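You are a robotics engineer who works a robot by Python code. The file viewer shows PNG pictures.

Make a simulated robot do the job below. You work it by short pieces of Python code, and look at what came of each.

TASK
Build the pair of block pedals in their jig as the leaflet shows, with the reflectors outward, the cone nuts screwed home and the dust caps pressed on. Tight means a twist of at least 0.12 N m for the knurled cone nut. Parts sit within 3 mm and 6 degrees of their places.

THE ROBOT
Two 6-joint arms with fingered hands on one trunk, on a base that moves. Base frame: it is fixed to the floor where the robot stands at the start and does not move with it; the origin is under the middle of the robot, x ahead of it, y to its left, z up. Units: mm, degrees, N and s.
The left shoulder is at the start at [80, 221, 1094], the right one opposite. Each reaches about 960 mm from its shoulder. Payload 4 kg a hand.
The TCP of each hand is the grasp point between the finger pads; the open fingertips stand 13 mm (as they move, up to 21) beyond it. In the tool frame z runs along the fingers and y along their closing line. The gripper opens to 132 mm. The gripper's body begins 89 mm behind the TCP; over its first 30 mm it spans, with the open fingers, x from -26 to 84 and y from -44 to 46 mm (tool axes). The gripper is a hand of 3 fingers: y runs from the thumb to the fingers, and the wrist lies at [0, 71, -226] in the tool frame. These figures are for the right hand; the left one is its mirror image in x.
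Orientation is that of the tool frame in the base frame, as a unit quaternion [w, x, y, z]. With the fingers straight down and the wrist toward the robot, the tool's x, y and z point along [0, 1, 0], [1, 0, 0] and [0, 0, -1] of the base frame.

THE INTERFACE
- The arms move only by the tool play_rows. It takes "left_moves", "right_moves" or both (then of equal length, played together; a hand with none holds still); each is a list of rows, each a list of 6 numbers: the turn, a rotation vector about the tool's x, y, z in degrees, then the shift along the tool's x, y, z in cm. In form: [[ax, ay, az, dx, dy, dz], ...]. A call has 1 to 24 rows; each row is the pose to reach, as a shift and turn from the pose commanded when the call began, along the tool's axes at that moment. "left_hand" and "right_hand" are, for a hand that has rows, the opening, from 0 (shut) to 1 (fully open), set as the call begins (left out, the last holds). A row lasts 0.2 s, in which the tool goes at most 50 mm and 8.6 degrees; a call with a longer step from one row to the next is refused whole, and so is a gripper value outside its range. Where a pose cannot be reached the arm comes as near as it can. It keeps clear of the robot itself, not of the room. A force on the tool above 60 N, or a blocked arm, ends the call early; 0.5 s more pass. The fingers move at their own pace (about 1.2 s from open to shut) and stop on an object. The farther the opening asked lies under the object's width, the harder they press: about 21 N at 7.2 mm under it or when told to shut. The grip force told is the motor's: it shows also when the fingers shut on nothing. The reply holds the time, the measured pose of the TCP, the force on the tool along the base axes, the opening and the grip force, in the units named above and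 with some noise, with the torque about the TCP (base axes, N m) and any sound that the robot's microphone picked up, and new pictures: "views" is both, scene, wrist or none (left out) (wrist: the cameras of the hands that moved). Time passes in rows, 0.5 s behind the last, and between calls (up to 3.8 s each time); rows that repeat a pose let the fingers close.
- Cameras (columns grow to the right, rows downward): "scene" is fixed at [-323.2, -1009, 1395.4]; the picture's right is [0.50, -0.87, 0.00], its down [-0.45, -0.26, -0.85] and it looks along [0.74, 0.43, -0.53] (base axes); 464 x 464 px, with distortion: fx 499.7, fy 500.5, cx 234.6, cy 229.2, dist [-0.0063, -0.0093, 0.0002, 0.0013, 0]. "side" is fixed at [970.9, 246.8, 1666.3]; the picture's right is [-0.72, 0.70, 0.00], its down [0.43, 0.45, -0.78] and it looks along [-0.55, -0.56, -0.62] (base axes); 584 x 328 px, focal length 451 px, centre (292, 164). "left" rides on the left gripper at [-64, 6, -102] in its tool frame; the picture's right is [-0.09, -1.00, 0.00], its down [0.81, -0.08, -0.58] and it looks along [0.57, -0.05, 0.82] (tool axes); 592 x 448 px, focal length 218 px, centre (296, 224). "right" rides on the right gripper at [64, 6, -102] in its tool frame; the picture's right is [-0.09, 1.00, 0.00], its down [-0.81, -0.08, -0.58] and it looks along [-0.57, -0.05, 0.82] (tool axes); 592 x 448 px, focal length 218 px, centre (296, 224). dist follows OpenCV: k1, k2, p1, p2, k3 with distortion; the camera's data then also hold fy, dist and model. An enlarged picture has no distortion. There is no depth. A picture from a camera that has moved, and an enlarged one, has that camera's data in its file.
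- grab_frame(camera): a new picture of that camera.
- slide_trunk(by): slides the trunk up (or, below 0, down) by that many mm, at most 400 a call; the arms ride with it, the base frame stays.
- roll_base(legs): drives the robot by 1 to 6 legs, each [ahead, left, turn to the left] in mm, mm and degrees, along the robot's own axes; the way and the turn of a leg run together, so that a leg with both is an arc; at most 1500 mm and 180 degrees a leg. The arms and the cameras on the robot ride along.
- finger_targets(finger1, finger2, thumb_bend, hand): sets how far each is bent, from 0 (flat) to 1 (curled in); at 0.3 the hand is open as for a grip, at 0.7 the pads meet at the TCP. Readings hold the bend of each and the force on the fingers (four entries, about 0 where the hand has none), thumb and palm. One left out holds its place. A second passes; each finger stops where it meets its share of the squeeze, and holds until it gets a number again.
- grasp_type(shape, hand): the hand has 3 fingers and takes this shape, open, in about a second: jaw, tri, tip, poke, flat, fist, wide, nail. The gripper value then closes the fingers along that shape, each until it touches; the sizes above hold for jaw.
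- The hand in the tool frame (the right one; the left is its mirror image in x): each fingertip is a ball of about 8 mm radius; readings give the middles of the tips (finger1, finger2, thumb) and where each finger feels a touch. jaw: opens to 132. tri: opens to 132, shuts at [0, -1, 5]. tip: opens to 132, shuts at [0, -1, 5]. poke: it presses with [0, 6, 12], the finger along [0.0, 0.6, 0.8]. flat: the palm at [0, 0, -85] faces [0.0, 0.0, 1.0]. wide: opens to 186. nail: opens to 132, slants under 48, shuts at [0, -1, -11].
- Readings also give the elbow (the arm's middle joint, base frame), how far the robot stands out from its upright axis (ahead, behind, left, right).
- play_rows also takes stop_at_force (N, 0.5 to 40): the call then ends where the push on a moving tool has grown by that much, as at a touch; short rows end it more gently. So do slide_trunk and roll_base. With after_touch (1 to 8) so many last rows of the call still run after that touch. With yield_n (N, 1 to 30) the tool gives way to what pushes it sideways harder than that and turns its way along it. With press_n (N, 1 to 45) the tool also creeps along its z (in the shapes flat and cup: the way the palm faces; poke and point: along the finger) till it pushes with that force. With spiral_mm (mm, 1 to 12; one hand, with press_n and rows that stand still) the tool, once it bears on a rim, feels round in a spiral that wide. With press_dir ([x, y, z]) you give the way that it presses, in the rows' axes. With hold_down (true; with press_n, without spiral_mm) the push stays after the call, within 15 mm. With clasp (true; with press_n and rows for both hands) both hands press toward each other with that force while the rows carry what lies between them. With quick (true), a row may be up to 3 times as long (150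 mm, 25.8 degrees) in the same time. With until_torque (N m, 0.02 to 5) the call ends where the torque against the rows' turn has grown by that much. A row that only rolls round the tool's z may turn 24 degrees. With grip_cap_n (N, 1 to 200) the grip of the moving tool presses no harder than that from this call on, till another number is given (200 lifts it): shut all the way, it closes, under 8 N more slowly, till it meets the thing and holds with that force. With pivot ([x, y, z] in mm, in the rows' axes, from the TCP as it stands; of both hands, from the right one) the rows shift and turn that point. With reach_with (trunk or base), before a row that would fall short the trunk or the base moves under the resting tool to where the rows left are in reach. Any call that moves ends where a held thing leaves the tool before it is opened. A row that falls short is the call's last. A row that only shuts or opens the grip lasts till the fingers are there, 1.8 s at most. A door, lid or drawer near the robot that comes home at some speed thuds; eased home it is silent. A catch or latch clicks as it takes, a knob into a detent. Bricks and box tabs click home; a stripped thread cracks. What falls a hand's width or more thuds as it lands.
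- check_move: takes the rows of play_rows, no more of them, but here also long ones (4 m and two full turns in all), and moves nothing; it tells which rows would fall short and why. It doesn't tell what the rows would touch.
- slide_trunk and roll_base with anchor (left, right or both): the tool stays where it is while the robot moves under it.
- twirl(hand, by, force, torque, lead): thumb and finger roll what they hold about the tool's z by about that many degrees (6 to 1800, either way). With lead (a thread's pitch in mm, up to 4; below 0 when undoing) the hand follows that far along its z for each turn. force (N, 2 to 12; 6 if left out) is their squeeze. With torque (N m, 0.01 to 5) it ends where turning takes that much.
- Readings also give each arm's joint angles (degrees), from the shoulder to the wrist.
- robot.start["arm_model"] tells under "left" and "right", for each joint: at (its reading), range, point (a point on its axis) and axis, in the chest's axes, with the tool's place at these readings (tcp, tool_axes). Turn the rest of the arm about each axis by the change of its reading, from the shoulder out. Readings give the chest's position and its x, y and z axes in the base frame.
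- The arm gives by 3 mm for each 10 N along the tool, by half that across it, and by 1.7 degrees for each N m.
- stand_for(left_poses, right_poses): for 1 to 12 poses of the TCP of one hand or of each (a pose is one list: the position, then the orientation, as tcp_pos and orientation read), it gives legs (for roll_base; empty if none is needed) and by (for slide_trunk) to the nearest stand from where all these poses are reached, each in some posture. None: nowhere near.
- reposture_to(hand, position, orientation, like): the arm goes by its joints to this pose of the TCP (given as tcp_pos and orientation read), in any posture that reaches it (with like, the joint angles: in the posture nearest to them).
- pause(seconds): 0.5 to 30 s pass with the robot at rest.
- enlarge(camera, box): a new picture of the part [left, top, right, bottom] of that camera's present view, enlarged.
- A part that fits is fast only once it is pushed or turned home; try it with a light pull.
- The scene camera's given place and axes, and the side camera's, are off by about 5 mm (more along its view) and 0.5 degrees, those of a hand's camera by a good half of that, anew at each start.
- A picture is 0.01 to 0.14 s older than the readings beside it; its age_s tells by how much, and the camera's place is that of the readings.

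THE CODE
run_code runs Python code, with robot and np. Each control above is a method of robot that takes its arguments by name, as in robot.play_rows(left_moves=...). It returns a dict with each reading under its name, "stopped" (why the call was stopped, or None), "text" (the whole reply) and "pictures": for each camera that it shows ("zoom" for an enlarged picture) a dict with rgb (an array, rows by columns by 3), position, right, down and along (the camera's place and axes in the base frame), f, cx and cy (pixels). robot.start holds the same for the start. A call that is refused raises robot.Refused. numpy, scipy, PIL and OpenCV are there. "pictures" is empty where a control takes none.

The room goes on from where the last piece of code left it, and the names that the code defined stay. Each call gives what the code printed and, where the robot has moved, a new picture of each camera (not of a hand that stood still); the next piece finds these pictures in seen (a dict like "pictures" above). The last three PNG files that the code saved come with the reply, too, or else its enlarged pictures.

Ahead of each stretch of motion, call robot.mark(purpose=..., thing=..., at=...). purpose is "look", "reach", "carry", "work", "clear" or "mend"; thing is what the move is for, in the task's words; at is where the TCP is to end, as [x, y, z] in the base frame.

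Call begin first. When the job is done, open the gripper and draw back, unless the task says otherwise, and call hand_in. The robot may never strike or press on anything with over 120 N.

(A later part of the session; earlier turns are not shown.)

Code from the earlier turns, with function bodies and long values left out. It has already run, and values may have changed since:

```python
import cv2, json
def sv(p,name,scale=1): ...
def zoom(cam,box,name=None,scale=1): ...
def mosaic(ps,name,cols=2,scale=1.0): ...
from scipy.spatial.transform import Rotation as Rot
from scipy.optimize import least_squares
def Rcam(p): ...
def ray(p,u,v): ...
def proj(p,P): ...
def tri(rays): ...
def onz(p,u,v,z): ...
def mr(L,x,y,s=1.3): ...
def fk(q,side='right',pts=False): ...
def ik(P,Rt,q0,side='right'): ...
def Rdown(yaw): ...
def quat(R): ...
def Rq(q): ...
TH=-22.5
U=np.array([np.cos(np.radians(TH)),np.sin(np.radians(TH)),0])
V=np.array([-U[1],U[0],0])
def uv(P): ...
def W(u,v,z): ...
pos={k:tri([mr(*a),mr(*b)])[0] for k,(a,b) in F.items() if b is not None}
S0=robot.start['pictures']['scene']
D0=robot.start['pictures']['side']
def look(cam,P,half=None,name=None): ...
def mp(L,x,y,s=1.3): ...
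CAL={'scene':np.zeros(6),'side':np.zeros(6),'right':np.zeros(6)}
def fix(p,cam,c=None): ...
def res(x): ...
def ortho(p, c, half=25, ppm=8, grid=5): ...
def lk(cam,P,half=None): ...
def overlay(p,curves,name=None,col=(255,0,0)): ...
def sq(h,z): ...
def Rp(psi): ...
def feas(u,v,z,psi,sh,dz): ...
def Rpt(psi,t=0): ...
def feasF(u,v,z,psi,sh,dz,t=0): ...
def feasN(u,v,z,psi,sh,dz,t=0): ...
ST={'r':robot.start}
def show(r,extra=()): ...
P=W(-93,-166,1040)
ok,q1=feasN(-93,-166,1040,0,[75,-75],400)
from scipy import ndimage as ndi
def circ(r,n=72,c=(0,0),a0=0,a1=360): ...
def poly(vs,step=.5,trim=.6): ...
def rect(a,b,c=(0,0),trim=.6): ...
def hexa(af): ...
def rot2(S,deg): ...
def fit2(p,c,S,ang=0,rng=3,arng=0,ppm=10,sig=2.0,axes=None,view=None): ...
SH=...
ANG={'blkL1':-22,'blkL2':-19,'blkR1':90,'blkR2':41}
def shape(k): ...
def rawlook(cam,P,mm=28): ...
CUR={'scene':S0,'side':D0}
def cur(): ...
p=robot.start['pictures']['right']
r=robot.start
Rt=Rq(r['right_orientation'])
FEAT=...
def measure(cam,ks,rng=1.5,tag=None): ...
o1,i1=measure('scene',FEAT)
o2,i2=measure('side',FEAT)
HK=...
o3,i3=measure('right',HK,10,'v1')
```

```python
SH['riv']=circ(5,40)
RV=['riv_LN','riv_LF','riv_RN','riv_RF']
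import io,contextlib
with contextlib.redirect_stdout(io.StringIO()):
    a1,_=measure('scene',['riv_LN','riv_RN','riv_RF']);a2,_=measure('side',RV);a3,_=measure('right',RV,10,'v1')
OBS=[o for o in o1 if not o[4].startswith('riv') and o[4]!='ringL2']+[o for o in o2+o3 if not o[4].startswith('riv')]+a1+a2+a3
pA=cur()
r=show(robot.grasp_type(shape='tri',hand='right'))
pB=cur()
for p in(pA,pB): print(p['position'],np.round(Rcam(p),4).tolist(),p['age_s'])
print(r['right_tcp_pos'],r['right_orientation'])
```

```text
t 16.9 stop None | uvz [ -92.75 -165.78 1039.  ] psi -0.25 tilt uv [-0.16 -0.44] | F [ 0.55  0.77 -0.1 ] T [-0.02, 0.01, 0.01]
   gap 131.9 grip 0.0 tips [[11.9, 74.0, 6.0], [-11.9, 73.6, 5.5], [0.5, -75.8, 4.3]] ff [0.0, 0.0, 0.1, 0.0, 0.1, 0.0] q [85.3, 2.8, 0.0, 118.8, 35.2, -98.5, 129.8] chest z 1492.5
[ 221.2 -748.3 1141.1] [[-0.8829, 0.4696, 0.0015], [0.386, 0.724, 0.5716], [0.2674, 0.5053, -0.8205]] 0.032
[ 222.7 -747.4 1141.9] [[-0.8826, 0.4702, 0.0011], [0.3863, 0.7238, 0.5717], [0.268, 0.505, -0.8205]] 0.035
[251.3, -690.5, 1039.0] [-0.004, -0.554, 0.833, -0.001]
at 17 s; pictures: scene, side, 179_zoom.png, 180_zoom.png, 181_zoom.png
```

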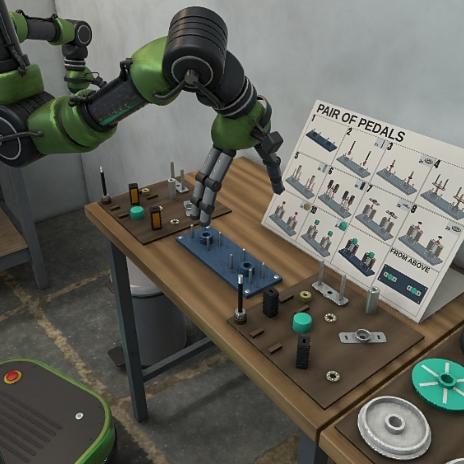

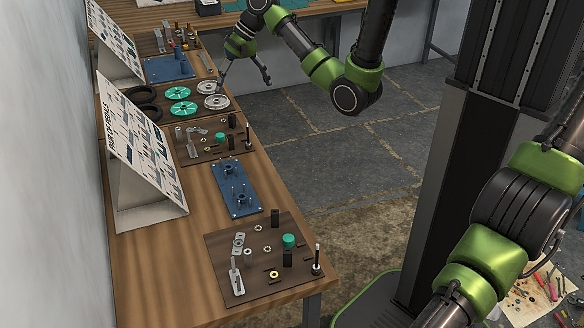

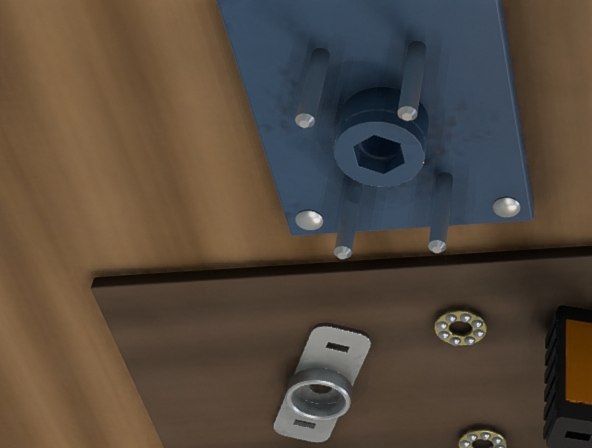

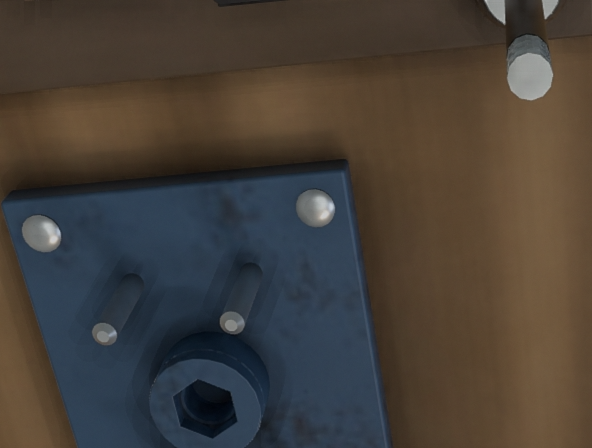

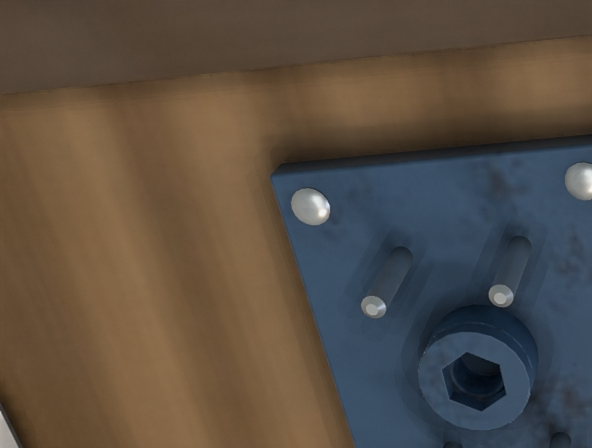

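```python
from scipy.spatial.transform import Slerp
def meas(): 
    r=ST['r']; return np.array(r['right_tcp_pos'],float),Rq(r['right_orientation'])
def plan(P0,R0,wps,v=40,w=7.5,rad=40,ease=True):
    """wps: list of (P,R); rounded corners, eased ends"""
    pts=[np.array(P0,float)]+[np.array(a[0],float) for a in wps]; Rs=Rot.from_matrix([R0]+[a[1] for a in wps])
    dense=[pts[0]];par=[0.]
    for i in range(1,len(pts)):
        if i<len(pts)-1:
            la=np.linalg.norm(pts[i]-pts[i-1]);lb=np.linalg.norm(pts[i+1]-pts[i])
            ri=wps[i-1][2] if len(wps[i-1])>2 else rad
            fa=min(ri/max(la,1e-6),.5);fb=min(ri/max(lb,1e-6),.5)
            a=pts[i]+(pts[i-1]-pts[i])*fa;b=pts[i]+(pts[i+1]-pts[i])*fb
            s0,t0=dense[-1],par[-1]
            for t in np.linspace(0,1,30)[1:]: dense.append(s0+(a-s0)*t);par.append(t0+(i-fa-t0)*t)
            for t in np.linspace(0,1,30)[1:]: dense.append((1-t)**2*a+2*t*(1-t)*pts[i]+t*t*b);par.append((1-t)**2*(i-fa)+2*t*(1-t)*i+t*t*(i+fb))
        else:
            s0,t0=dense[-1],par[-1]
            for t in np.linspace(0,1,30)[1:]: dense.append(s0+(pts[i]-s0)*t);par.append(t0+(i-t0)*t)
    dense=np.array(dense);par=np.clip(par,0,len(pts)-1); sl=Slerp(np.arange(len(pts)),Rs); RR=sl(par)
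    dp=np.linalg.norm(np.diff(dense,axis=0),axis=1); da=np.degrees((RR[:-1].inv()*RR[1:]).magnitude())
    c=np.r_[0,np.cumsum(np.maximum(np.maximum(dp/v,da/w),1e-9))]; T=c[-1]
    if ease:
        n=max(1,int(np.ceil(T+min(2.2,1.5*T))))
        k=np.arange(n)+.5; sp=np.minimum(1,np.minimum(k/1.6,(n-k)/2.8)); 
        while (sp/sp.sum()*T).max()>1.05:
            n+=1;k=np.arange(n)+.5; sp=np.minimum(1,np.minimum(k/1.6,(n-k)/2.8))
    else:
        n=max(1,int(np.ceil(T-1e-6))); sp=np.ones(n)
    s=np.cumsum(sp)/sp.sum()*T
    Ps=np.c_[[np.interp(s,c,dense[:,j]) for j in range(3)]].T; Rr=sl(np.interp(s,c,par))
    return [(Ps[i],Rr[i].as_matrix()) for i in range(n)]
def torows(P0,R0,path):
    return [[float(x) for x in np.r_[np.degrees(Rot.from_matrix(R0.T@R).as_rotvec()),R0.T@(P-P0)/10]] for P,R in path]
def go(wps,start=None,hand=None,v=40,w=7.5,rad=40,ease=True,hold=0,check=True,**kw):
    P0,R0=meas() if start is None else start
    path=plan(P0,R0,wps,v,w,rad,ease); path+= [path[-1]]*hold
    while path:
        n=len(path) if len(path)<=24 else min(24,len(path)-4)
        rows=torows(P0,R0,path[:n])
        if check:
            c=robot.check_move(right_moves=rows)
            if 'short' in c['text'] and not c['text'].lower().startswith(('no row','all')): print('CHECK',c['text']); 
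            if ST.get('ok_text') and c['text']!=ST['ok_text']: raise RuntimeError('check_move: '+c['text'])
        a=dict(right_moves=rows,**kw)
        if hand is not None: a['right_hand']=float(hand)
        r=show(robot.play_rows(**a)); hand=None
        P0,R0=path[n-1]; path=path[n:]
        if r['stopped']: break
    return r
def mark(purpose,thing,P): robot.mark(purpose=purpose,thing=thing,at=[float(x) for x in P])
P0,R0=meas()
c=robot.check_move(right_moves=torows(P0,R0,plan(P0,R0,[(W(-97,-169,932),Rp(0))]))); print(c)
c2=robot.check_move(right_moves=[[0,0,0,0,-90,0]]); print(c2)
```

```text
{'stopped': None, 'text': 'every row is in reach\nright fingertips at the last pose, as now bent (base frame): [[173.0, -674.0, 928.0], [183.0, -652.0, 928.0], [316.0, -720.0, 929.0]]', 'every row is in reach': '', 'right fingertips at the last pose, as now bent (base frame)': [[173.0, -674.0, 928.0], [183.0, -652.0, 928.0], [316.0, -720.0, 929.0]], 'pictures': {}}
{'stopped': None, 'text': 'right hand would fall short: row 1 (row 1: the arm is stretched; short by 469.0 mm and 0.0 degrees; no clear posture reaches the last pose from here; it does with the base 424.0 mm ahead and -424.0 to the left; with reach_with the robot looks for a place from which the rows are in reach)\nright fingertips at the last pose, as now bent (base frame): [[1010.0, -1018.0, 1035.0], [1019.0, -996.0, 1035.0], [1152.0, -1064.0, 1036.0]]', 'right hand would fall short': 'row 1 (row 1: the arm is stretched; short by 469.0 mm and 0.0 degrees; no clear posture reaches the last pose from here; it does with the base 424.0 mm ahead and -424.0 to the left; with reach_with the robot looks for a place from which the rows are in reach)', 'right fingertips at the last pose, as now bent (base frame)': [[1010.0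, -1018.0, 1035.0], [1019.0, -996.0, 1035.0], [1152.0, -1064.0, 1036.0]], 'pictures': {}}
at 17 s; pictures: scene, side
```

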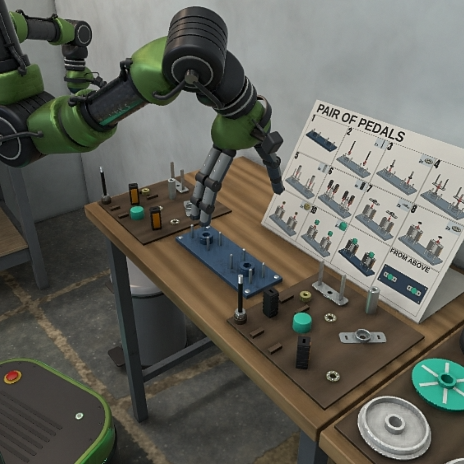

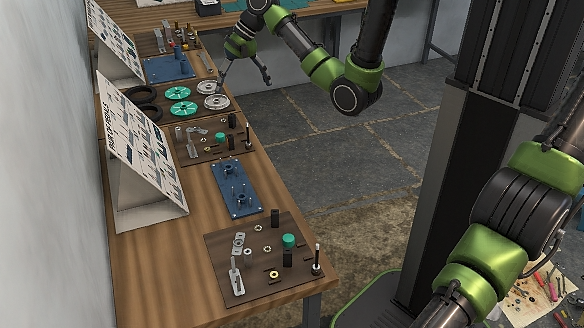

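```python
def go(wps,start=None,hand=None,v=40,w=7.5,rad=40,ease=True,hold=0,check=True,**kw):
    P0,R0=meas() if start is None else start
    path=plan(P0,R0,wps,v,w,rad,ease); path+= [path[-1]]*hold
    if check:
        idx=np.unique(np.round(np.linspace(0,len(path)-1,min(24,len(path)))).astype(int))
        c=robot.check_move(right_moves=torows(P0,R0,[path[i] for i in idx]))
        if 'every row is in reach' not in c['text']: raise RuntimeError('check_move: '+c['text'])
    while path:
        n=len(path) if len(path)<=24 else min(24,len(path)-4)
        a=dict(right_moves=torows(P0,R0,path[:n]),**kw)
        if hand is not None: a['right_hand']=float(hand)
        r=show(robot.play_rows(**a)); hand=None
        P0,R0=path[n-1]; path=path[n:]
        if r['stopped']: break
    return r
P=W(-97,-169,930); mark('reach','spindle',P)
go([(P,Rp(0))],hand=0.2,v=30)
cur()
mosaic([look('scene',P-[0,0,0],30),look('side',P,35),zoom('right',[200,120,400,280])],'a.png',2,1.2)
```

```text
t 18.6 stop None | uvz [ -96.73 -168.19  931.1 ] psi 0.33 tilt uv [-0.06  0.32] | F [-0.32  0.52  0.4 ] T [-0.02, 0.01, 0.01]
   gap 34.0 grip 4.9 tips [[12.5, 24.9, 5.4], [-12.0, 25.2, 4.5], [-0.5, -25.0, 4.3]] ff [0.0, 0.0, 0.1, 0.0, 0.0, 0.0] q [86.1, -1.3, 0.0, 104.5, 35.8, -84.5, 118.5] chest z 1492.5
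   > right joints allow a turn about the tool's z of: [40.0, -50.0]
at 19 s; pictures: scene, right, side, a.png
```

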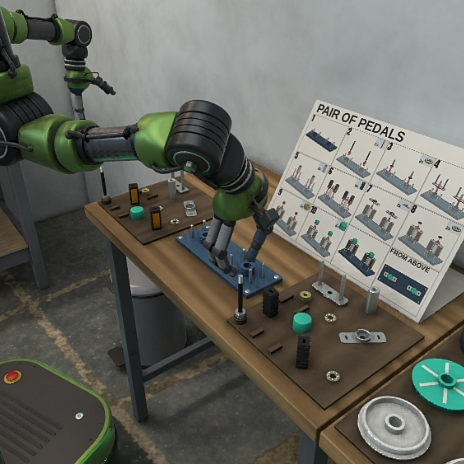

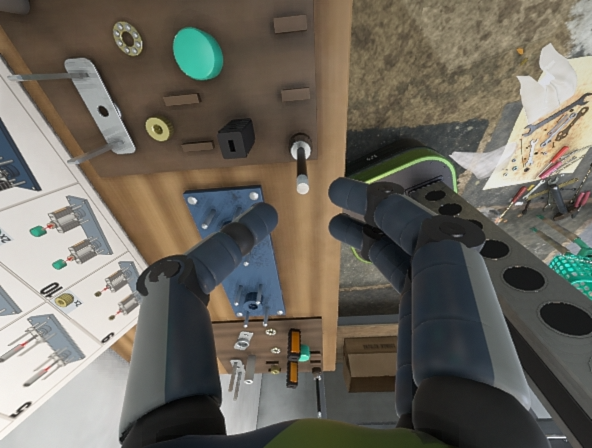

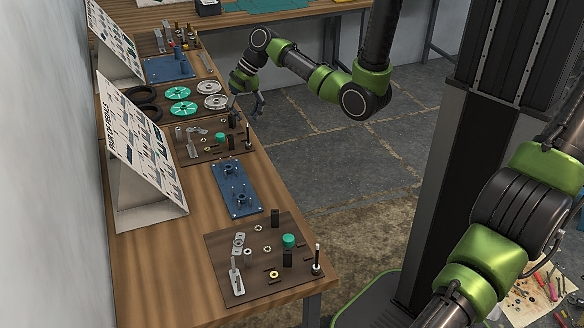

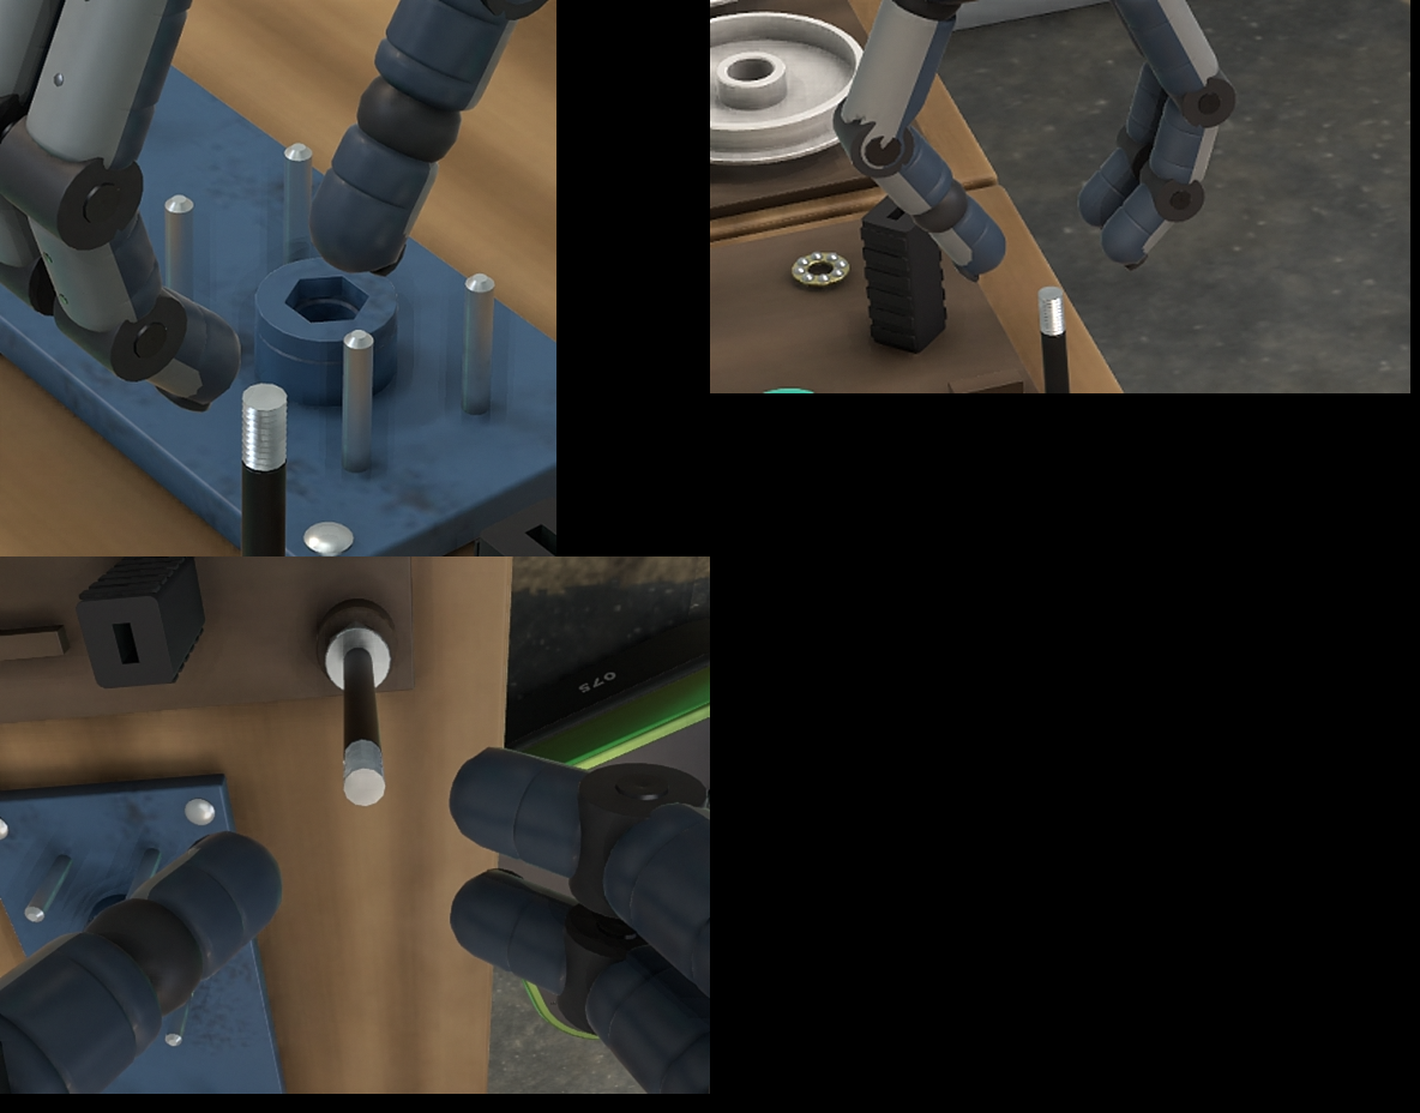

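```python
VIEWS={}
C0=np.array([64,6,-102.]); MS=[]
def addview(tag,p,r):
    VIEWS[tag]=dict(cam={a:b for a,b in p.items() if a!='rgb'},T=np.array(r['right_tcp_pos'],float),Rr=Rq(r['right_orientation']),tips=np.array(r['right_fingertips']))
    MS.append(Rcam(p)@VIEWS[tag]['Rr'])
def M0(): 
    u_,s_,vt=np.linalg.svd(np.mean(MS,0)); return u_@vt
MS.append(Rcam(robot.start['pictures']['right'])@Rq(robot.start['right_orientation']))
addview('v1',pA,dict(right_tcp_pos=list((W(-93.64,-165.72,1038.7)+W(-92.75,-165.78,1039.))/2),right_orientation=[-0.004,-0.554,0.833,-0.001],right_fingertips=[[11.9,74,6],[-11.9,73.6,5.5],[.5,-75.8,4.3]]))
addview('v2',cur(),ST['r'])
SH['sp']=circ(3.9,30)
o4,i4=measure('right',['sockL','blkR1','capR','nutR','ringR1','riv_LN','riv_LF','riv_RN','riv_RF','spR_top'],9,'v2')
o5,i5=measure('scene',['spR_top','spL_top'],1.5); o6,i6=measure('side',['spR_top','spL_top'],1.5)
def tipfit(cam,P,Rt,inward,rng=5,r=8.3):
    p=rawlook(cam,P,20); pf=fix(p,cam) if cam!='right' else p
    d=P-pf['position'];d/=np.linalg.norm(d); e1=inward-d*(inward@d);e1/=np.linalg.norm(e1);e2=np.cross(e1,d)
    c,an,s,v=fit2(pf,P,circ(r,50,a0=-100,a1=100),0,rng,0,axes=(e1,e2))
    return (cam,{a:b for a,b in p.items() if a!='rgb'},*proj(pf,c)),v,Rt.T@(c-P)
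T,Rt=meas(); it=[];TO=[]
for k,t in enumerate(ST['r']['right_fingertips']):
    o,v,d=tipfit('right',T+Rt@t,Rt,Rt@np.array([0,-np.sign(t[1]),.8])); it.append(v); TO.append(o+(k,'v2')); print(k,d)
mosaic(i4+i5+i6+it,'a.png',5)
```

```text
right sockL [-4.37  3.31] 0 0.77
right blkR1 [-3.65 -1.49] 89.4 0.51
right capR [-2.56 -4.23] 0 0.45
right nutR [-2.29 -2.85] 0 0.68
right ringR1 [-2.24 -4.47] 0 0.78
right riv_LN [-5.31  3.3 ] 0 0.84
right riv_LF [-4.21  2.69] 0 0.87
right riv_RN [-4.59 -0.41] 0 0.96
right riv_RF [-3.02 -0.65] 0 1.05
right spR_top [-6.14  0.18] 0 0.65
scene spR_top [-0.19 -0.05] 0 1.08
scene spL_top [ 0.12 -0.37] 0 0.31
side spR_top [ 0.01 -0.85] 0 0.51
side spL_top [-0.14  0.04] 0 1.3
0 [-4.01 -0.47 -1.83]
1 [-2.3  -0.83 -1.48]
2 [-3.03  3.85 -0.8 ]
at 19 s; pictures: a.png
```

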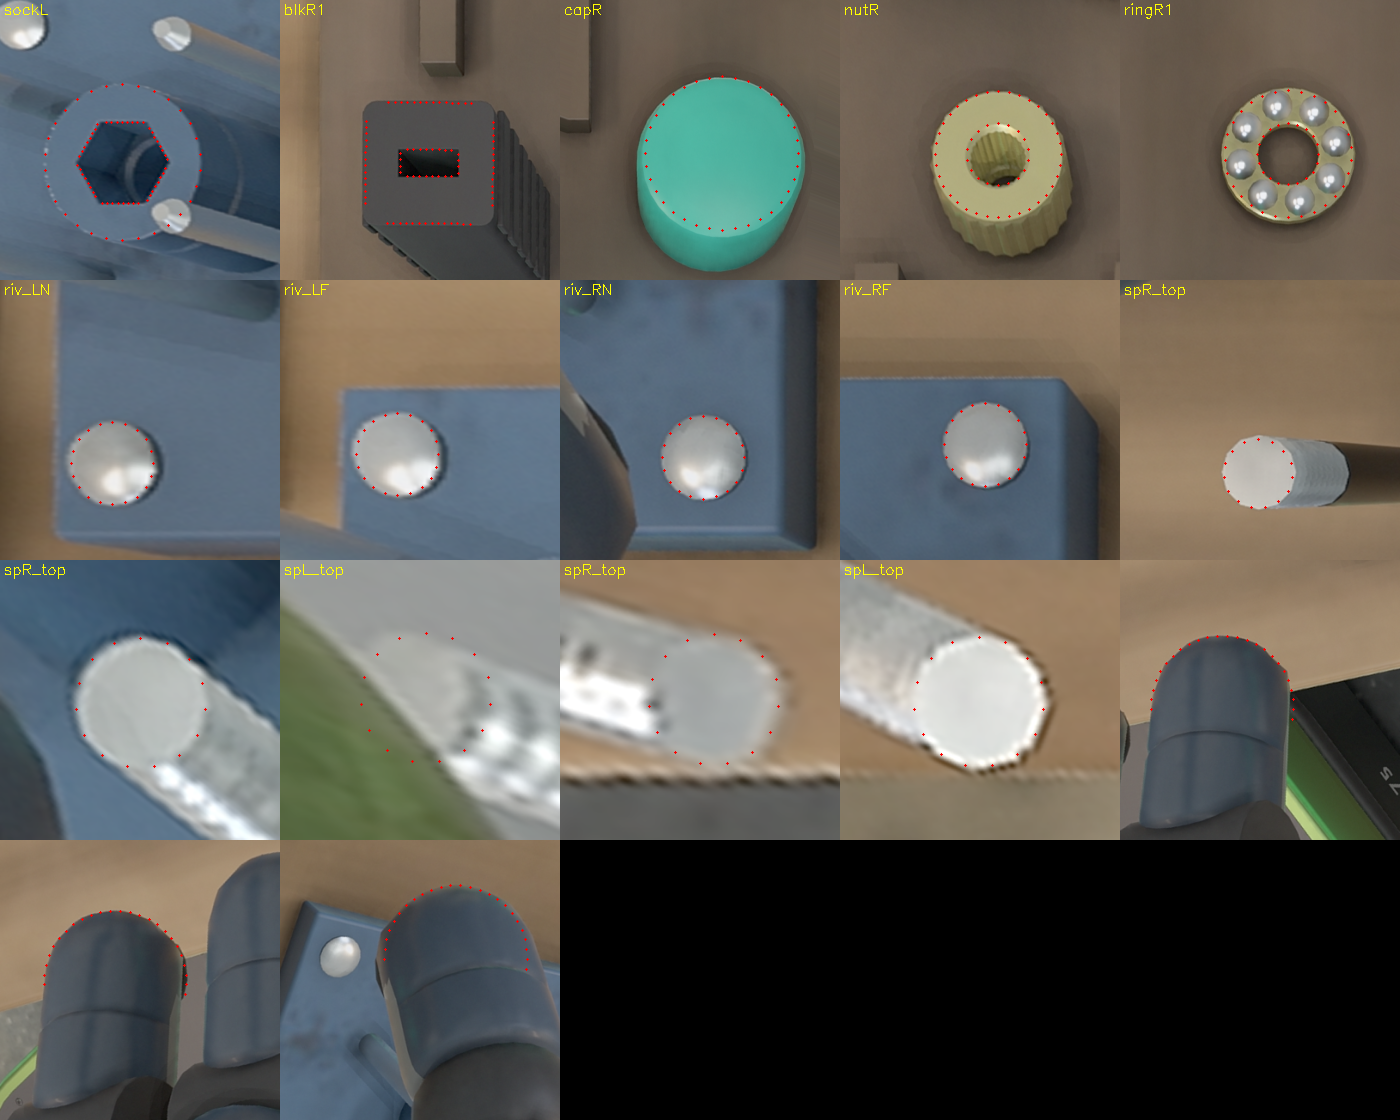

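```python
r=show(robot.pause(seconds=0.5))
VIEWS['v2']['T']=(VIEWS['v2']['T']+np.array(r['right_tcp_pos']))/2; VIEWS['v2']['tips']=np.array(r['right_fingertips'])
OBS+=o4+[o5[0]]+o6
def orth(R): u_,s_,vt=np.linalg.svd(R); return u_@vt
def handcam(q,T,drot,cal):
    Rc=orth(Rcam(q)); Rc=Rc@Rot.from_rotvec(np.radians(drot)).as_matrix().T
    Rt=Rc.T@M0()
    R2=Rot.from_rotvec(np.radians(cal[3:6])).as_matrix()@Rc
    o=dict(q); o['position']=T+Rt@(C0+cal[:3]); o['right'],o['down'],o['along']=R2
    return o,Rt
GR=('riv','sock','blk','nut','cap','tube','ring','sp')
def BA(tips=True,verbose=True):
    names=sorted({o[4] for o in OBS}); tags=list(VIEWS); nn=len(names); m0=M0()
    groups=[[i for i,n in enumerate(names) if n.startswith(g)] for g in GR]
    ni=np.array([names.index(o[4]) for o in OBS]); cams=['scene','side']+tags
    ci=np.array([cams.index(o[0] if o[0]!='right' else o[5]) for o in OBS])
    xy=np.array([[(o[2]-o[1]['cx'])/o[1]['f'],(o[3]-o[1]['cy'])/o[1]['f']] for o in OBS])
    Rv={t:orth(Rcam(VIEWS[t]['cam'])) for t in tags}
    def unpack(x):
        ps=[];Rs=[];Rts={}
        for k,b in enumerate((S0,D0)):
            f=fix(b,None,x[6*k:6*k+6]); ps.append(f['position']);Rs.append(Rcam(f))
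        dR=Rot.from_rotvec(np.radians(x[15:18])).as_matrix()
        for k,t in enumerate(tags):
            y=x[18+6*k:24+6*k]; Rc=Rv[t]@Rot.from_rotvec(np.radians(y[3:])).as_matrix().T; Rt=Rc.T@m0; Rts[t]=Rt
            ps.append(VIEWS[t]['T']+y[:3]+Rt@(C0+x[12:15]));Rs.append(dR@Rc)
        return np.array(ps),np.array(Rs),Rts,x[18+6*len(tags):].reshape(-1,3),dR
    def res(x):
        ps,Rs,Rts,P,dR=unpack(x)
        X=np.einsum('nij,nj->ni',Rs[ci],P[ni]-ps[ci]); e=(X[:,:2]/X[:,2:]-xy)*X[:,2:]
        r=list((e/0.15).ravel())
        r+=list(x[:18]/np.array([4,4,7,.4,.4,.4]*2+[2.5,2.5,3,.25,.25,.25]))
        for k,t in enumerate(tags):
            y=x[18+6*k:24+6*k]; r+=list(y[:3]/.5)+list(y[3:]/.04)
            r+=list((VIEWS[t]['T']+y[:3]+Rts[t]@C0-VIEWS[t]['cam']['position'])/1.0)
        for g in groups:
            if len(g)>1: z=P[g,2]; r+=list((z-z.mean())/.1)
        r.append((np.linalg.norm(P[names.index('sockL')]-P[names.index('sockR')])-140)/.15)
        if tips:
            for o in TO:
                X=dR@m0@(VIEWS[o[5]]['tips'][o[4]]-C0-x[12:15]); r+=list((X[:2]/X[2]-[(o[2]-o[1]['cx'])/o[1]['f'],(o[3]-o[1]['cy'])/o[1]['f']])*X[2]/.6)
        for n in names:
            i=names.index(n); r+=list((P[i]-pos[n])/30)
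        return np.array(r)
    x0=np.r_[CAL['scene'],CAL['side'],CAL['right'],np.zeros(6*len(tags)),np.concatenate([pos[n] for n in names])]
    s=least_squares(res,x0,loss='soft_l1',f_scale=1.5)
    ps,Rs,Rts,P,dR=unpack(s.x); old=np.array([pos[n] for n in names])
    CAL['scene'],CAL['side'],CAL['right']=s.x[:6],s.x[6:12],s.x[12:18]
    sh=np.median(P-old,0)
    for n in pos:
        if n not in names: pos[n]=pos[n]+sh
    pos.update(dict(zip(names,P)))
    for k,t in enumerate(tags): VIEWS[t]['Tt']=VIEWS[t]['T']+s.x[18+6*k:21+6*k]; VIEWS[t]['dr']=s.x[21+6*k:24+6*k]
    if verbose:
        cov=np.linalg.inv(s.jac.T@s.jac)
        print({k:np.round(v,2).tolist() for k,v in CAL.items()},'sd right',np.sqrt(np.diag(cov)[12:18]),'shift',sh)
        e=np.linalg.norm(s.fun[:2*len(OBS)].reshape(-1,2),axis=1)*.15; print('res mm mean %.2f'%e.mean(),[(OBS[i][0],OBS[i][4],OBS[i][5],round(e[i],2)) for i in np.argsort(-e)[:6]])
        print('dT',[(t,np.round(VIEWS[t]['Tt']-VIEWS[t]['T'],1).tolist()) for t in tags[-4:]])
    return s
s=BA(False); s=BA(True); print(s.fun[-3*len({o[4] for o in OBS})-6:][:6]*.6)
for n in('sockL','sockR','spR_top','spL_top','blkR1','ringR1'): print(n,uv(pos[n]))
print(np.round(M0(),4).tolist())
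```

```text
t 19.2 stop None | uvz [ -96.77 -168.1   931.2 ] psi 0.33 tilt uv [-0.06  0.32] | F [ 0.44 -0.79  0.1 ] T [-0.01, -0.02, 0.0]
   gap 24.6 grip 0.0 tips [[11.8, 17.3, 3.3], [-11.5, 17.3, 3.1], [0.1, -13.7, 0.8]] ff [0.0, 0.1, 0.1, 0.0, 0.1, 0.0] q [86.1, -1.4, 0.0, 104.6, 35.8, -84.5, 118.5] chest z 1492.5
   > right_mean force: [0.08, -0.08, -0.01]
{'scene': [-1.6, -1.24, -3.29, 0.17, -0.18, -0.07], 'side': [2.51, -2.73, 1.11, -0.18, -0.12, 0.08], 'right': [-0.14, -2.8, 3.19, 0.43, 0.09, -0.04]} sd right [2.   2.34 2.49 0.05 0.12 0.13] shift [-4.54 -0.13  3.5 ]
res mm mean 0.07 [('right', 'capR', 'v1', np.float64(0.89)), ('right', 'capR', 'v2', np.float64(0.48)), ('scene', 'capR', None, np.float64(0.27)), ('side', 'capR', None, np.float64(0.19)), ('right', 'spR_top', 'v2', np.float64(0.13)), ('right', 'ringR1', 'v1', np.float64(0.13))]
dT [('v1', [-0.1, -0.2, 0.3]), ('v2', [0.7, -0.3, -0.4])]
{'scene': [1.28, 1.0, 1.77, 0.18, -0.15, -0.04], 'side': [0.39, 1.83, 2.05, -0.15, -0.08, 0.1], 'right': [-1.16, -6.86, 7.98, 0.42, 0.07, 0.0]} sd right [1.36 0.73 1.98 0.05 0.11 0.12] shift [ 3.92 -0.49 -4.73]
res mm mean 0.07 [('right', 'capR', 'v1', np.float64(0.88)), ('right', 'capR', 'v2', np.float64(0.47)), ('scene', 'capR', None, np.float64(0.27)), ('side', 'capR', None, np.float64(0.2)), ('right', 'ringR1', 'v1', np.float64(0.13)), ('right', 'spR_top', 'v2', np.float64(0.12))]
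dT [('v1', [-0.2, -0.1, 0.4]), ('v2', [0.6, -0.3, -0.3])]
[-0.7  -0.99 -0.75  0.62  9.92  0.08]
sockL [ -0.39  68.93 821.91]
sockR [ -0.66 -71.03 821.92]
spR_top [ -93.64 -167.55  897.51]
spL_top [-92.78 366.8  897.51]
blkR1 [ -40.42 -185.65  850.46]
ringR1 [  33.73 -259.78  803.4 ]
[[-0.0917, 0.9958, -0.0003], [-0.8141, -0.0752, -0.5758], [-0.5734, -0.0526, 0.8176]]
at 19 s; pictures: scene, right, side
```

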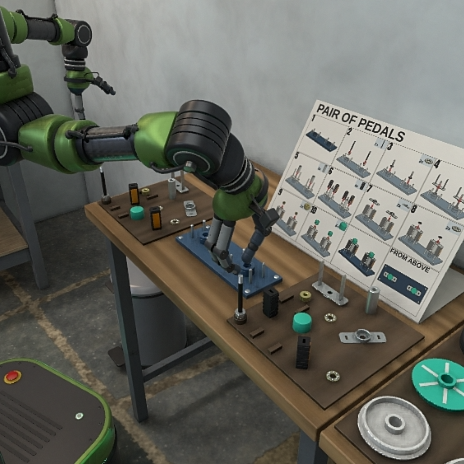

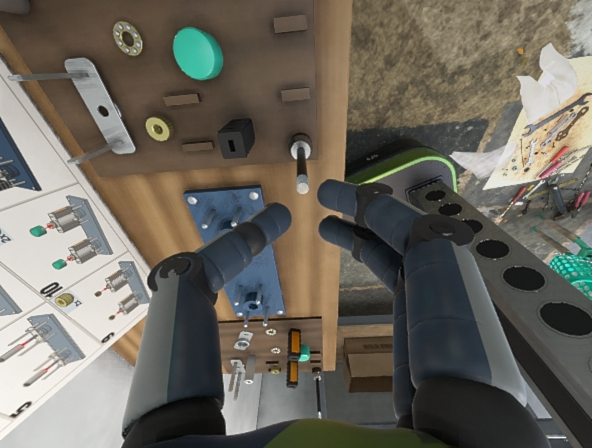

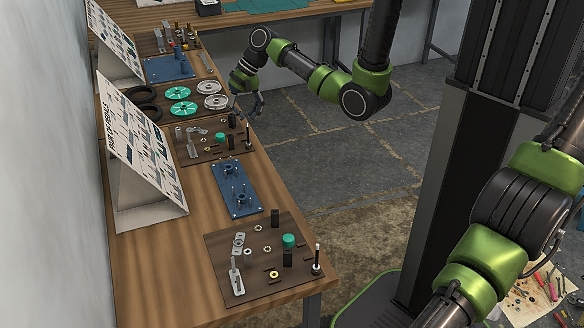

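```python
TO=[]; BA(False,False)
cur()
def hcam(p,tag): return handcam(p,VIEWS[tag]['Tt'],VIEWS[tag]['dr'],CAL['right'])[0]
def tipfit(cam,P,Rt,inward,tag,rng=4,r=8.3):
    p=rawlook(cam,P,20); pf=fix(p,cam) if cam!='right' else hcam(p,tag)
    d=P-pf['position'];d/=np.linalg.norm(d); e1=inward-d*(inward@d);e1/=np.linalg.norm(e1);e2=np.cross(e1,d)
    c,an,s,v=fit2(pf,P,circ(r,50,a0=-100,a1=100),0,rng,0,axes=(e1,e2))
    return (cam,{a:b for a,b in p.items() if a!='rgb'},*proj(pf,c)),v,Rt.T@(c-P)
def rawlook(cam,P,mm=28):
    base=CUR[cam]; dist=(np.array(P)-base['position'])@base['along']
    h,w=base['rgb'].shape[:2]; hw=max(w/12,mm/dist*base['f']*max(w/h,1)); hh=hw*h/w
    c=proj(fix(base,cam) if cam!='right' else base,P); c=np.clip(c,[hw,hh],[w-hw,h-hh])
    return zoom(cam,np.round([c[0]-hw,c[1]-hh,c[0]+hw,c[1]+hh]))
T=VIEWS['v2']['Tt']; Rt=handcam(CUR['right'],T,VIEWS['v2']['dr'],CAL['right'])[1]; it=[]
for cam in('right','scene','side'):
  for k,t in enumerate(ST['r']['right_fingertips']):
    o,v,d=tipfit(cam,T+Rt@t,Rt,Rt@np.array([0,-np.sign(t[1]),.7]),'v2'); it.append(v); print(cam,k,d)
    if cam=='right': TO.append(o+(k,'v2'))
mosaic(it,'a.png',3)
mosaic([look('scene',T,25),look('side',T,30),zoom('right',[240,160,380,270])],'b.png',2,1.2)
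print(CAL, uv(T), uv(pos['spR_top']))
```

```text
right 0 [-2.43  0.09 -1.26]
right 1 [-1.7  -0.01 -1.26]
right 2 [-1.66  0.14 -1.04]
scene 0 [-2.12  1.62 -0.87]
scene 1 [-2.33  1.42 -1.38]
scene 2 [-1.25  1.44 -0.04]
side 0 [-1.57  1.14  1.95]
side 1 [-1.25  0.78  1.58]
side 2 [-1.64  0.73  2.27]
{'scene': array([-1.59, -1.05, -3.28,  0.18, -0.18, -0.07]), 'side': array([ 2.5 , -2.64,  1.27, -0.18, -0.13,  0.08]), 'right': array([-0.06, -2.76,  3.38,  0.43,  0.09, -0.04])} [ -95.98 -168.17  930.76] [ -97.62 -168.64  902.03]
at 19 s; pictures: a.png, b.png
```

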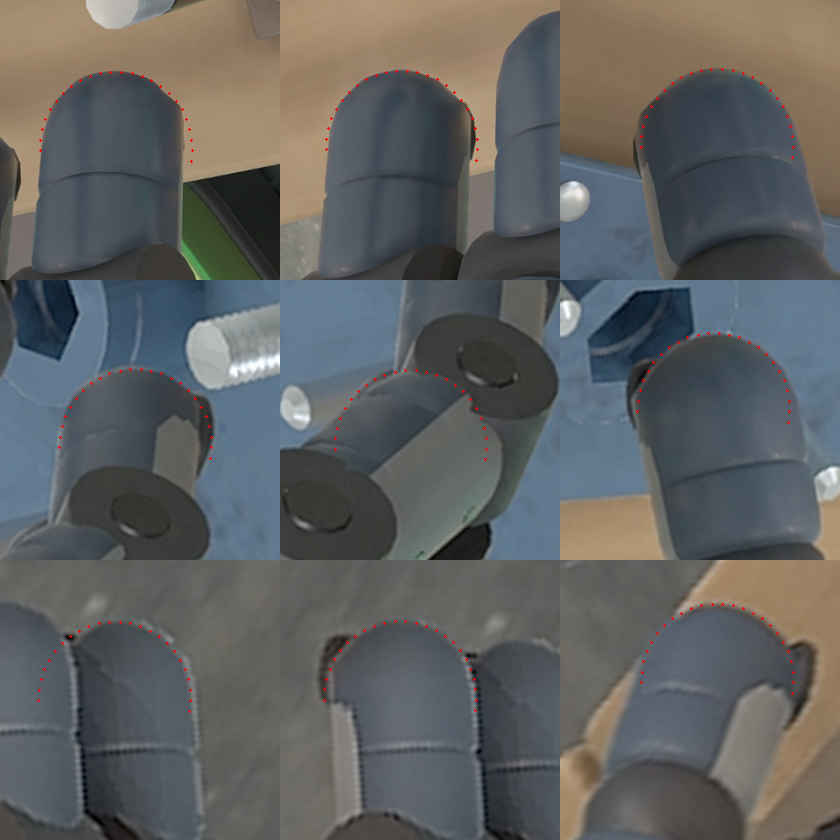

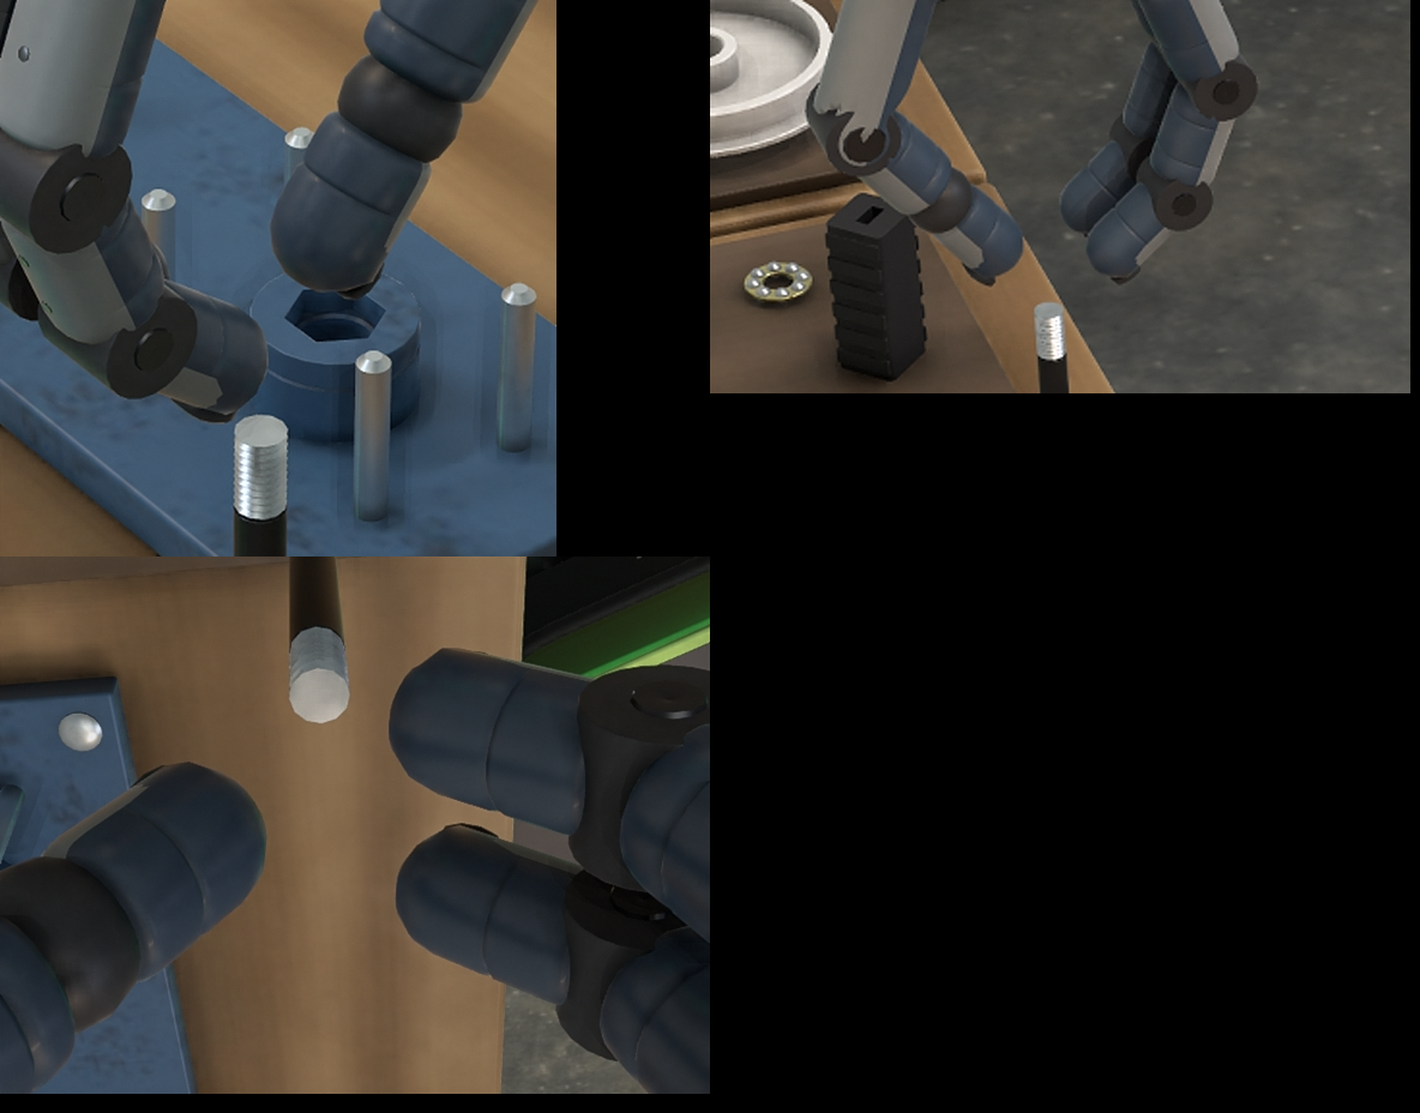

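```python
TO=[]
for cam in('right','scene','side'):
  for k,t in enumerate(ST['r']['right_fingertips']):
    if cam=='scene' and k==1: continue
    o,v,d=tipfit(cam,T+Rt@t,Rt,Rt@np.array([0,-np.sign(t[1]),.7]),'v2',r=8.8 if k==2 else 8.0); TO.append(o+(k,'v2'))
OBS=[o for o in OBS if not(o[0]=='right' and o[4]=='capR')]
def BA(tips=True,verbose=True):
    names=sorted({o[4] for o in OBS}); tags=list(VIEWS); nn=len(names); m0=M0()
    groups=[[i for i,n in enumerate(names) if n.startswith(g)] for g in GR]
    ni=np.array([names.index(o[4]) for o in OBS]); cams=['scene','side']+tags
    ci=np.array([cams.index(o[0] if o[0]!='right' else o[5]) for o in OBS])
    xy=np.array([[(o[2]-o[1]['cx'])/o[1]['f'],(o[3]-o[1]['cy'])/o[1]['f']] for o in OBS])
    Rv={t:orth(Rcam(VIEWS[t]['cam'])) for t in tags}; old=np.array([pos[n] for n in names])
    def unpack(x):
        ps=[];Rs=[];Rts={}
        for k,b in enumerate((S0,D0)):
            f=fix(b,None,x[6*k:6*k+6]); ps.append(f['position']);Rs.append(Rcam(f))
        dR=Rot.from_rotvec(np.radians(x[15:18])).as_matrix()
        for k,t in enumerate(tags):
            y=x[18+6*k:24+6*k]; Rc=Rv[t]@Rot.from_rotvec(np.radians(y[3:])).as_matrix().T; Rt=Rc.T@m0; Rts[t]=Rt
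            ps.append(VIEWS[t]['T']+y[:3]+Rt@(C0+x[12:15]));Rs.append(dR@Rc)
        return np.array(ps),np.array(Rs),Rts,x[18+6*len(tags):].reshape(-1,3),dR
    def res(x):
        ps,Rs,Rts,P,dR=unpack(x)
        X=np.einsum('nij,nj->ni',Rs[ci],P[ni]-ps[ci]); e=(X[:,:2]/X[:,2:]-xy)*X[:,2:]
        r=list((e/0.12).ravel())
        for o in TO:
            k=tags.index(o[5]); c=cams.index(o[0] if o[0]!='right' else o[5])
            X=Rs[c]@(VIEWS[o[5]]['T']+x[18+6*k:21+6*k]+Rts[o[5]]@VIEWS[o[5]]['tips'][o[4]]-ps[c]); r+=list((X[:2]/X[2]-[(o[2]-o[1]['cx'])/o[1]['f'],(o[3]-o[1]['cy'])/o[1]['f']])*X[2]/.6)
        r+=list(x[:18]/np.array([4,4,7,.4,.4,.4]*2+[2.5,2.5,3,.25,.25,.25]))
        for k,t in enumerate(tags):
            y=x[18+6*k:24+6*k]; r+=list(y[:3]/.45)+list(y[3:]/.04)
            r+=list((VIEWS[t]['T']+y[:3]+Rts[t]@C0-VIEWS[t]['cam']['position'])/1.0)
        for g in groups:
            if len(g)>1: z=P[g,2]; r+=list((z-z.mean())/.1)
        r.append((np.linalg.norm(P[names.index('sockL')]-P[names.index('sockR')])-140)/.15)
        r+=list((P-old).ravel()/40)
        return np.array(r)
    x0=np.r_[CAL['scene'],CAL['side'],CAL['right'],np.concatenate([np.r_[VIEWS[t].get('Tt',VIEWS[t]['T'])-VIEWS[t]['T'],VIEWS[t].get('dr',np.zeros(3))] for t in tags]),old.ravel()]
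    s=least_squares(res,x0,loss='soft_l1',f_scale=1.5)
    ps,Rs,Rts,P,dR=unpack(s.x)
    CAL['scene'],CAL['side'],CAL['right']=s.x[:6],s.x[6:12],s.x[12:18]
    sh=np.median(P-old,0)
    for n in pos:
        if n not in names: pos[n]=pos[n]+sh
    pos.update(dict(zip(names,P)))
    for k,t in enumerate(tags): VIEWS[t]['Tt']=VIEWS[t]['T']+s.x[18+6*k:21+6*k]; VIEWS[t]['dr']=s.x[21+6*k:24+6*k]; VIEWS[t]['Rt']=Rts[t]
    if verbose:
        cov=np.linalg.inv(s.jac.T@s.jac)
        print({k:np.round(v,2).tolist() for k,v in CAL.items()},'sd right',np.sqrt(np.diag(cov)[12:18]),'shift',sh)
        e=np.linalg.norm(s.fun[:2*len(OBS)].reshape(-1,2),axis=1)*.12; print('res mm mean %.2f'%e.mean(),[(OBS[i][0],OBS[i][4],OBS[i][5],float(round(e[i],2))) for i in np.argsort(-e)[:4]])
        print('tips',np.round(s.fun[2*len(OBS):2*len(OBS)+2*len(TO)]*.6,1).reshape(-1,2).tolist())
        print('dT',[(t,np.round(VIEWS[t]['Tt']-VIEWS[t]['T'],1).tolist()) for t in tags[-4:]])
    return s
s=BA()
J=np.r_[((pos['sockL']+pos['sockR'])/2)[:2],0]; d=pos['sockL']-pos['sockR']; print('jig heading',np.degrees(np.arctan2(-d[0],d[1])))
for n in('sockL','sockR','spR_top','spL_top','blkR1','ringR1','riv_LN','riv_RF','riv_LF','riv_RN'): print(n,uv(pos[n]))
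print(uv(VIEWS['v2']['Tt']))
```

```text
{'scene': [0.22, -0.01, -5.75, 0.16, -0.17, -0.05], 'side': [1.67, -4.92, 2.98, -0.18, -0.12, 0.1], 'right': [3.05, -2.7, 2.72, 0.43, 0.08, -0.01]} sd right [0.35 0.36 0.4  0.05 0.11 0.12] shift [-1.35 -2.69  0.72]
res mm mean 0.04 [('side', 'nutR', None, 0.11), ('right', 'nutR', 'v1', 0.11), ('right', 'ringR1', 'v1', 0.11), ('scene', 'nutR', None, 0.1)]
tips [[-0.0, -0.4], [0.0, 0.1], [0.7, 0.1], [0.4, 0.0], [-0.2, -0.3], [-0.5, 0.0], [0.1, 0.3], [0.0, -0.2]]
dT [('v1', [-0.1, -0.1, 0.3]), ('v2', [0.6, -0.3, -0.3])]
jig heading -22.644945461570906
sockL [  0.18  69.99 827.14]
sockR [ -0.18 -69.99 827.15]
spR_top [ -93.21 -166.54  902.72]
spL_top [-91.97 367.94 902.72]
blkR1 [ -39.99 -184.62  855.69]
ringR1 [  34.11 -258.77  808.67]
riv_LN [-35.73 116.05 810.61]
riv_RF [  35.66 -116.    810.61]
riv_LF [ 36.21 115.83 810.55]
riv_RN [ -36.26 -115.79  810.57]
[ -91.49 -162.98  930.84]
at 19 s; pictures: 234_zoom.png, 235_zoom.png, 236_zoom.png
```

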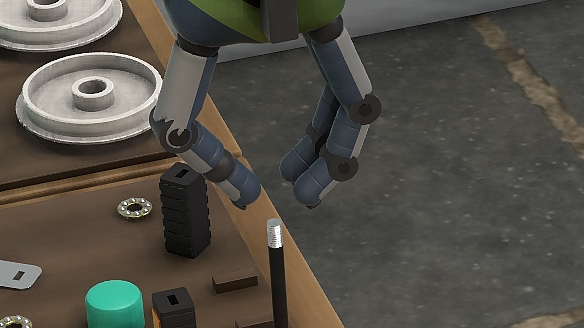

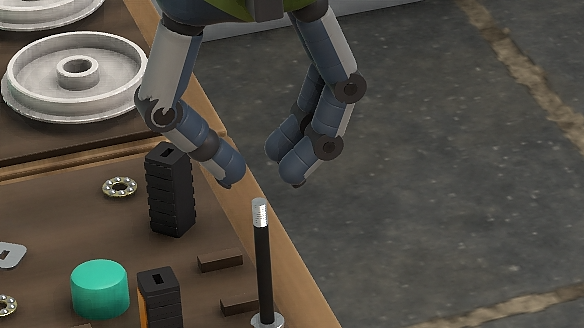

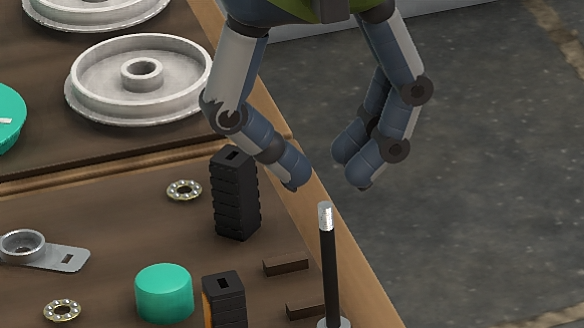

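```python
TH=-22.64; U=np.array([np.cos(np.radians(TH)),np.sin(np.radians(TH)),0]);V=np.array([-U[1],U[0],0])
def atz(P,z): return np.array([P[0],P[1],z],float)
R=Rp(0); G=pos['spR_top']-R@np.array([6,1,0])
mark('reach','spindle',atz(G,873))
go([(atz(G,916),R,8),(atz(G,873),R)],start=(VIEWS['v2']['Tt'],VIEWS['v2']['Rt']),v=18)
def locate(ks,rng=2.5,add=None,show_=True):
    """tool pose from the hand camera and known still features"""
    p0=cur(); r=ST['r']; T0=np.array(r['right_tcp_pos'],float)
    Rt=orth(Rcam(p0)).T@M0(); T0=(4*T0+(p0['position']-Rt@C0))/5
    ob=[];ims=[]
    for k in ks:
        p=rawlook('right',pos[k]); pf=handcam(p,T0,np.zeros(3),CAL['right'])[0]
        c,an,s,v=fit2(pf,pos[k],shape(k),ANG.get(k,0),rng,0)
        ob.append(('right',{a:b for a,b in p.items() if a!='rgb'},*proj(pf,c),k,add)); cv2.putText(v,'%s %.2f'%(k,s),(3,14),0,.5,(255,255,0),1); ims.append(v)
    def res(x):
        r=[]
        for o in ob:
            pf=handcam(o[1],T0+x[:3],x[3:],CAL['right'])[0]; d=(pos[o[4]]-pf['position'])@pf['along']
            r+=list((proj(pf,pos[o[4]])-o[2:4])*d/pf['f']/.12)
        return np.r_[r,x[:3]/.5,x[3:]/.04]
    s=least_squares(res,np.zeros(6),loss='cauchy',f_scale=2)
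    T=T0+s.x[:3]; Rt=handcam(p0,T,s.x[3:],CAL['right'])[1]
    ST['pose']=(T,Rt); ST['dr']=s.x[3:]; ST['ims']=ims
    e=np.linalg.norm(s.fun[:-6].reshape(-1,2),axis=1)*.12
    if show_: print('located',uv(T),'psi %.2f'%psiof(Rt),'tilt',np.degrees([Rt[:,2]@U,Rt[:,2]@V]),'corr',s.x[:3],'res',dict(zip(ks,np.round(e,2).tolist())))
    if add: addview(add,p0,r); OBS.extend([o for o,ee in zip(ob,e) if ee<.6])
    return T,Rt
def psiof(R): return (np.degrees(np.arctan2(R[1,1],R[0,1]))-180-TH+180)%360-180
def hl(P,mm=28): return handcam(rawlook('right',P,mm),ST['pose'][0],ST['dr'],CAL['right'])[0]
def fl(cam,P,mm=28): return fix(rawlook(cam,P,mm),cam)
SH['cap']=circ(14.8)
T,Rt=locate(['blkR1','nutR','ringR1','riv_RF'])
c,_,_,v=fit2(hl(pos['spR_top']),pos['spR_top'],SH['sp'],0,2); print('spindle top in tool',Rt.T@(c-T))
mosaic(ST['ims']+[v],'a.png',5); mosaic([hl(T,35),fl('scene',T,35)],'b.png',2)
```

```text
t 20.9 stop None | uvz [ -91.98 -160.62  872.2 ] psi 0.05 tilt uv [0.19 0.29] | F [-0.45 -0.73  0.  ] T [-0.03, 0.03, 0.0]
   gap 26.2 grip 0.0 tips [[11.2, 20.5, 5.0], [-11.6, 21.5, 5.2], [0.1, -22.5, 3.9]] ff [0.0, 0.0, 0.0, 0.0, 0.0, 0.1] q [86.2, -2.3, 0.0, 95.7, 36.8, -76.2, 112.9] chest z 1492.5
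   > right joints allow a turn about the tool's z of: [40.0, -60.0]
located [ -92.62 -160.9   872.18] psi -0.04 tilt [0.18 0.17] corr [-0.64  0.13  0.02] res {'blkR1': 0.12, 'nutR': 0.13, 'ringR1': 0.03, 'riv_RF': 0.04}
spindle top in tool [  5.72  -0.05 -30.56]
at 21 s; pictures: scene, right, side, a.png, b.png
```

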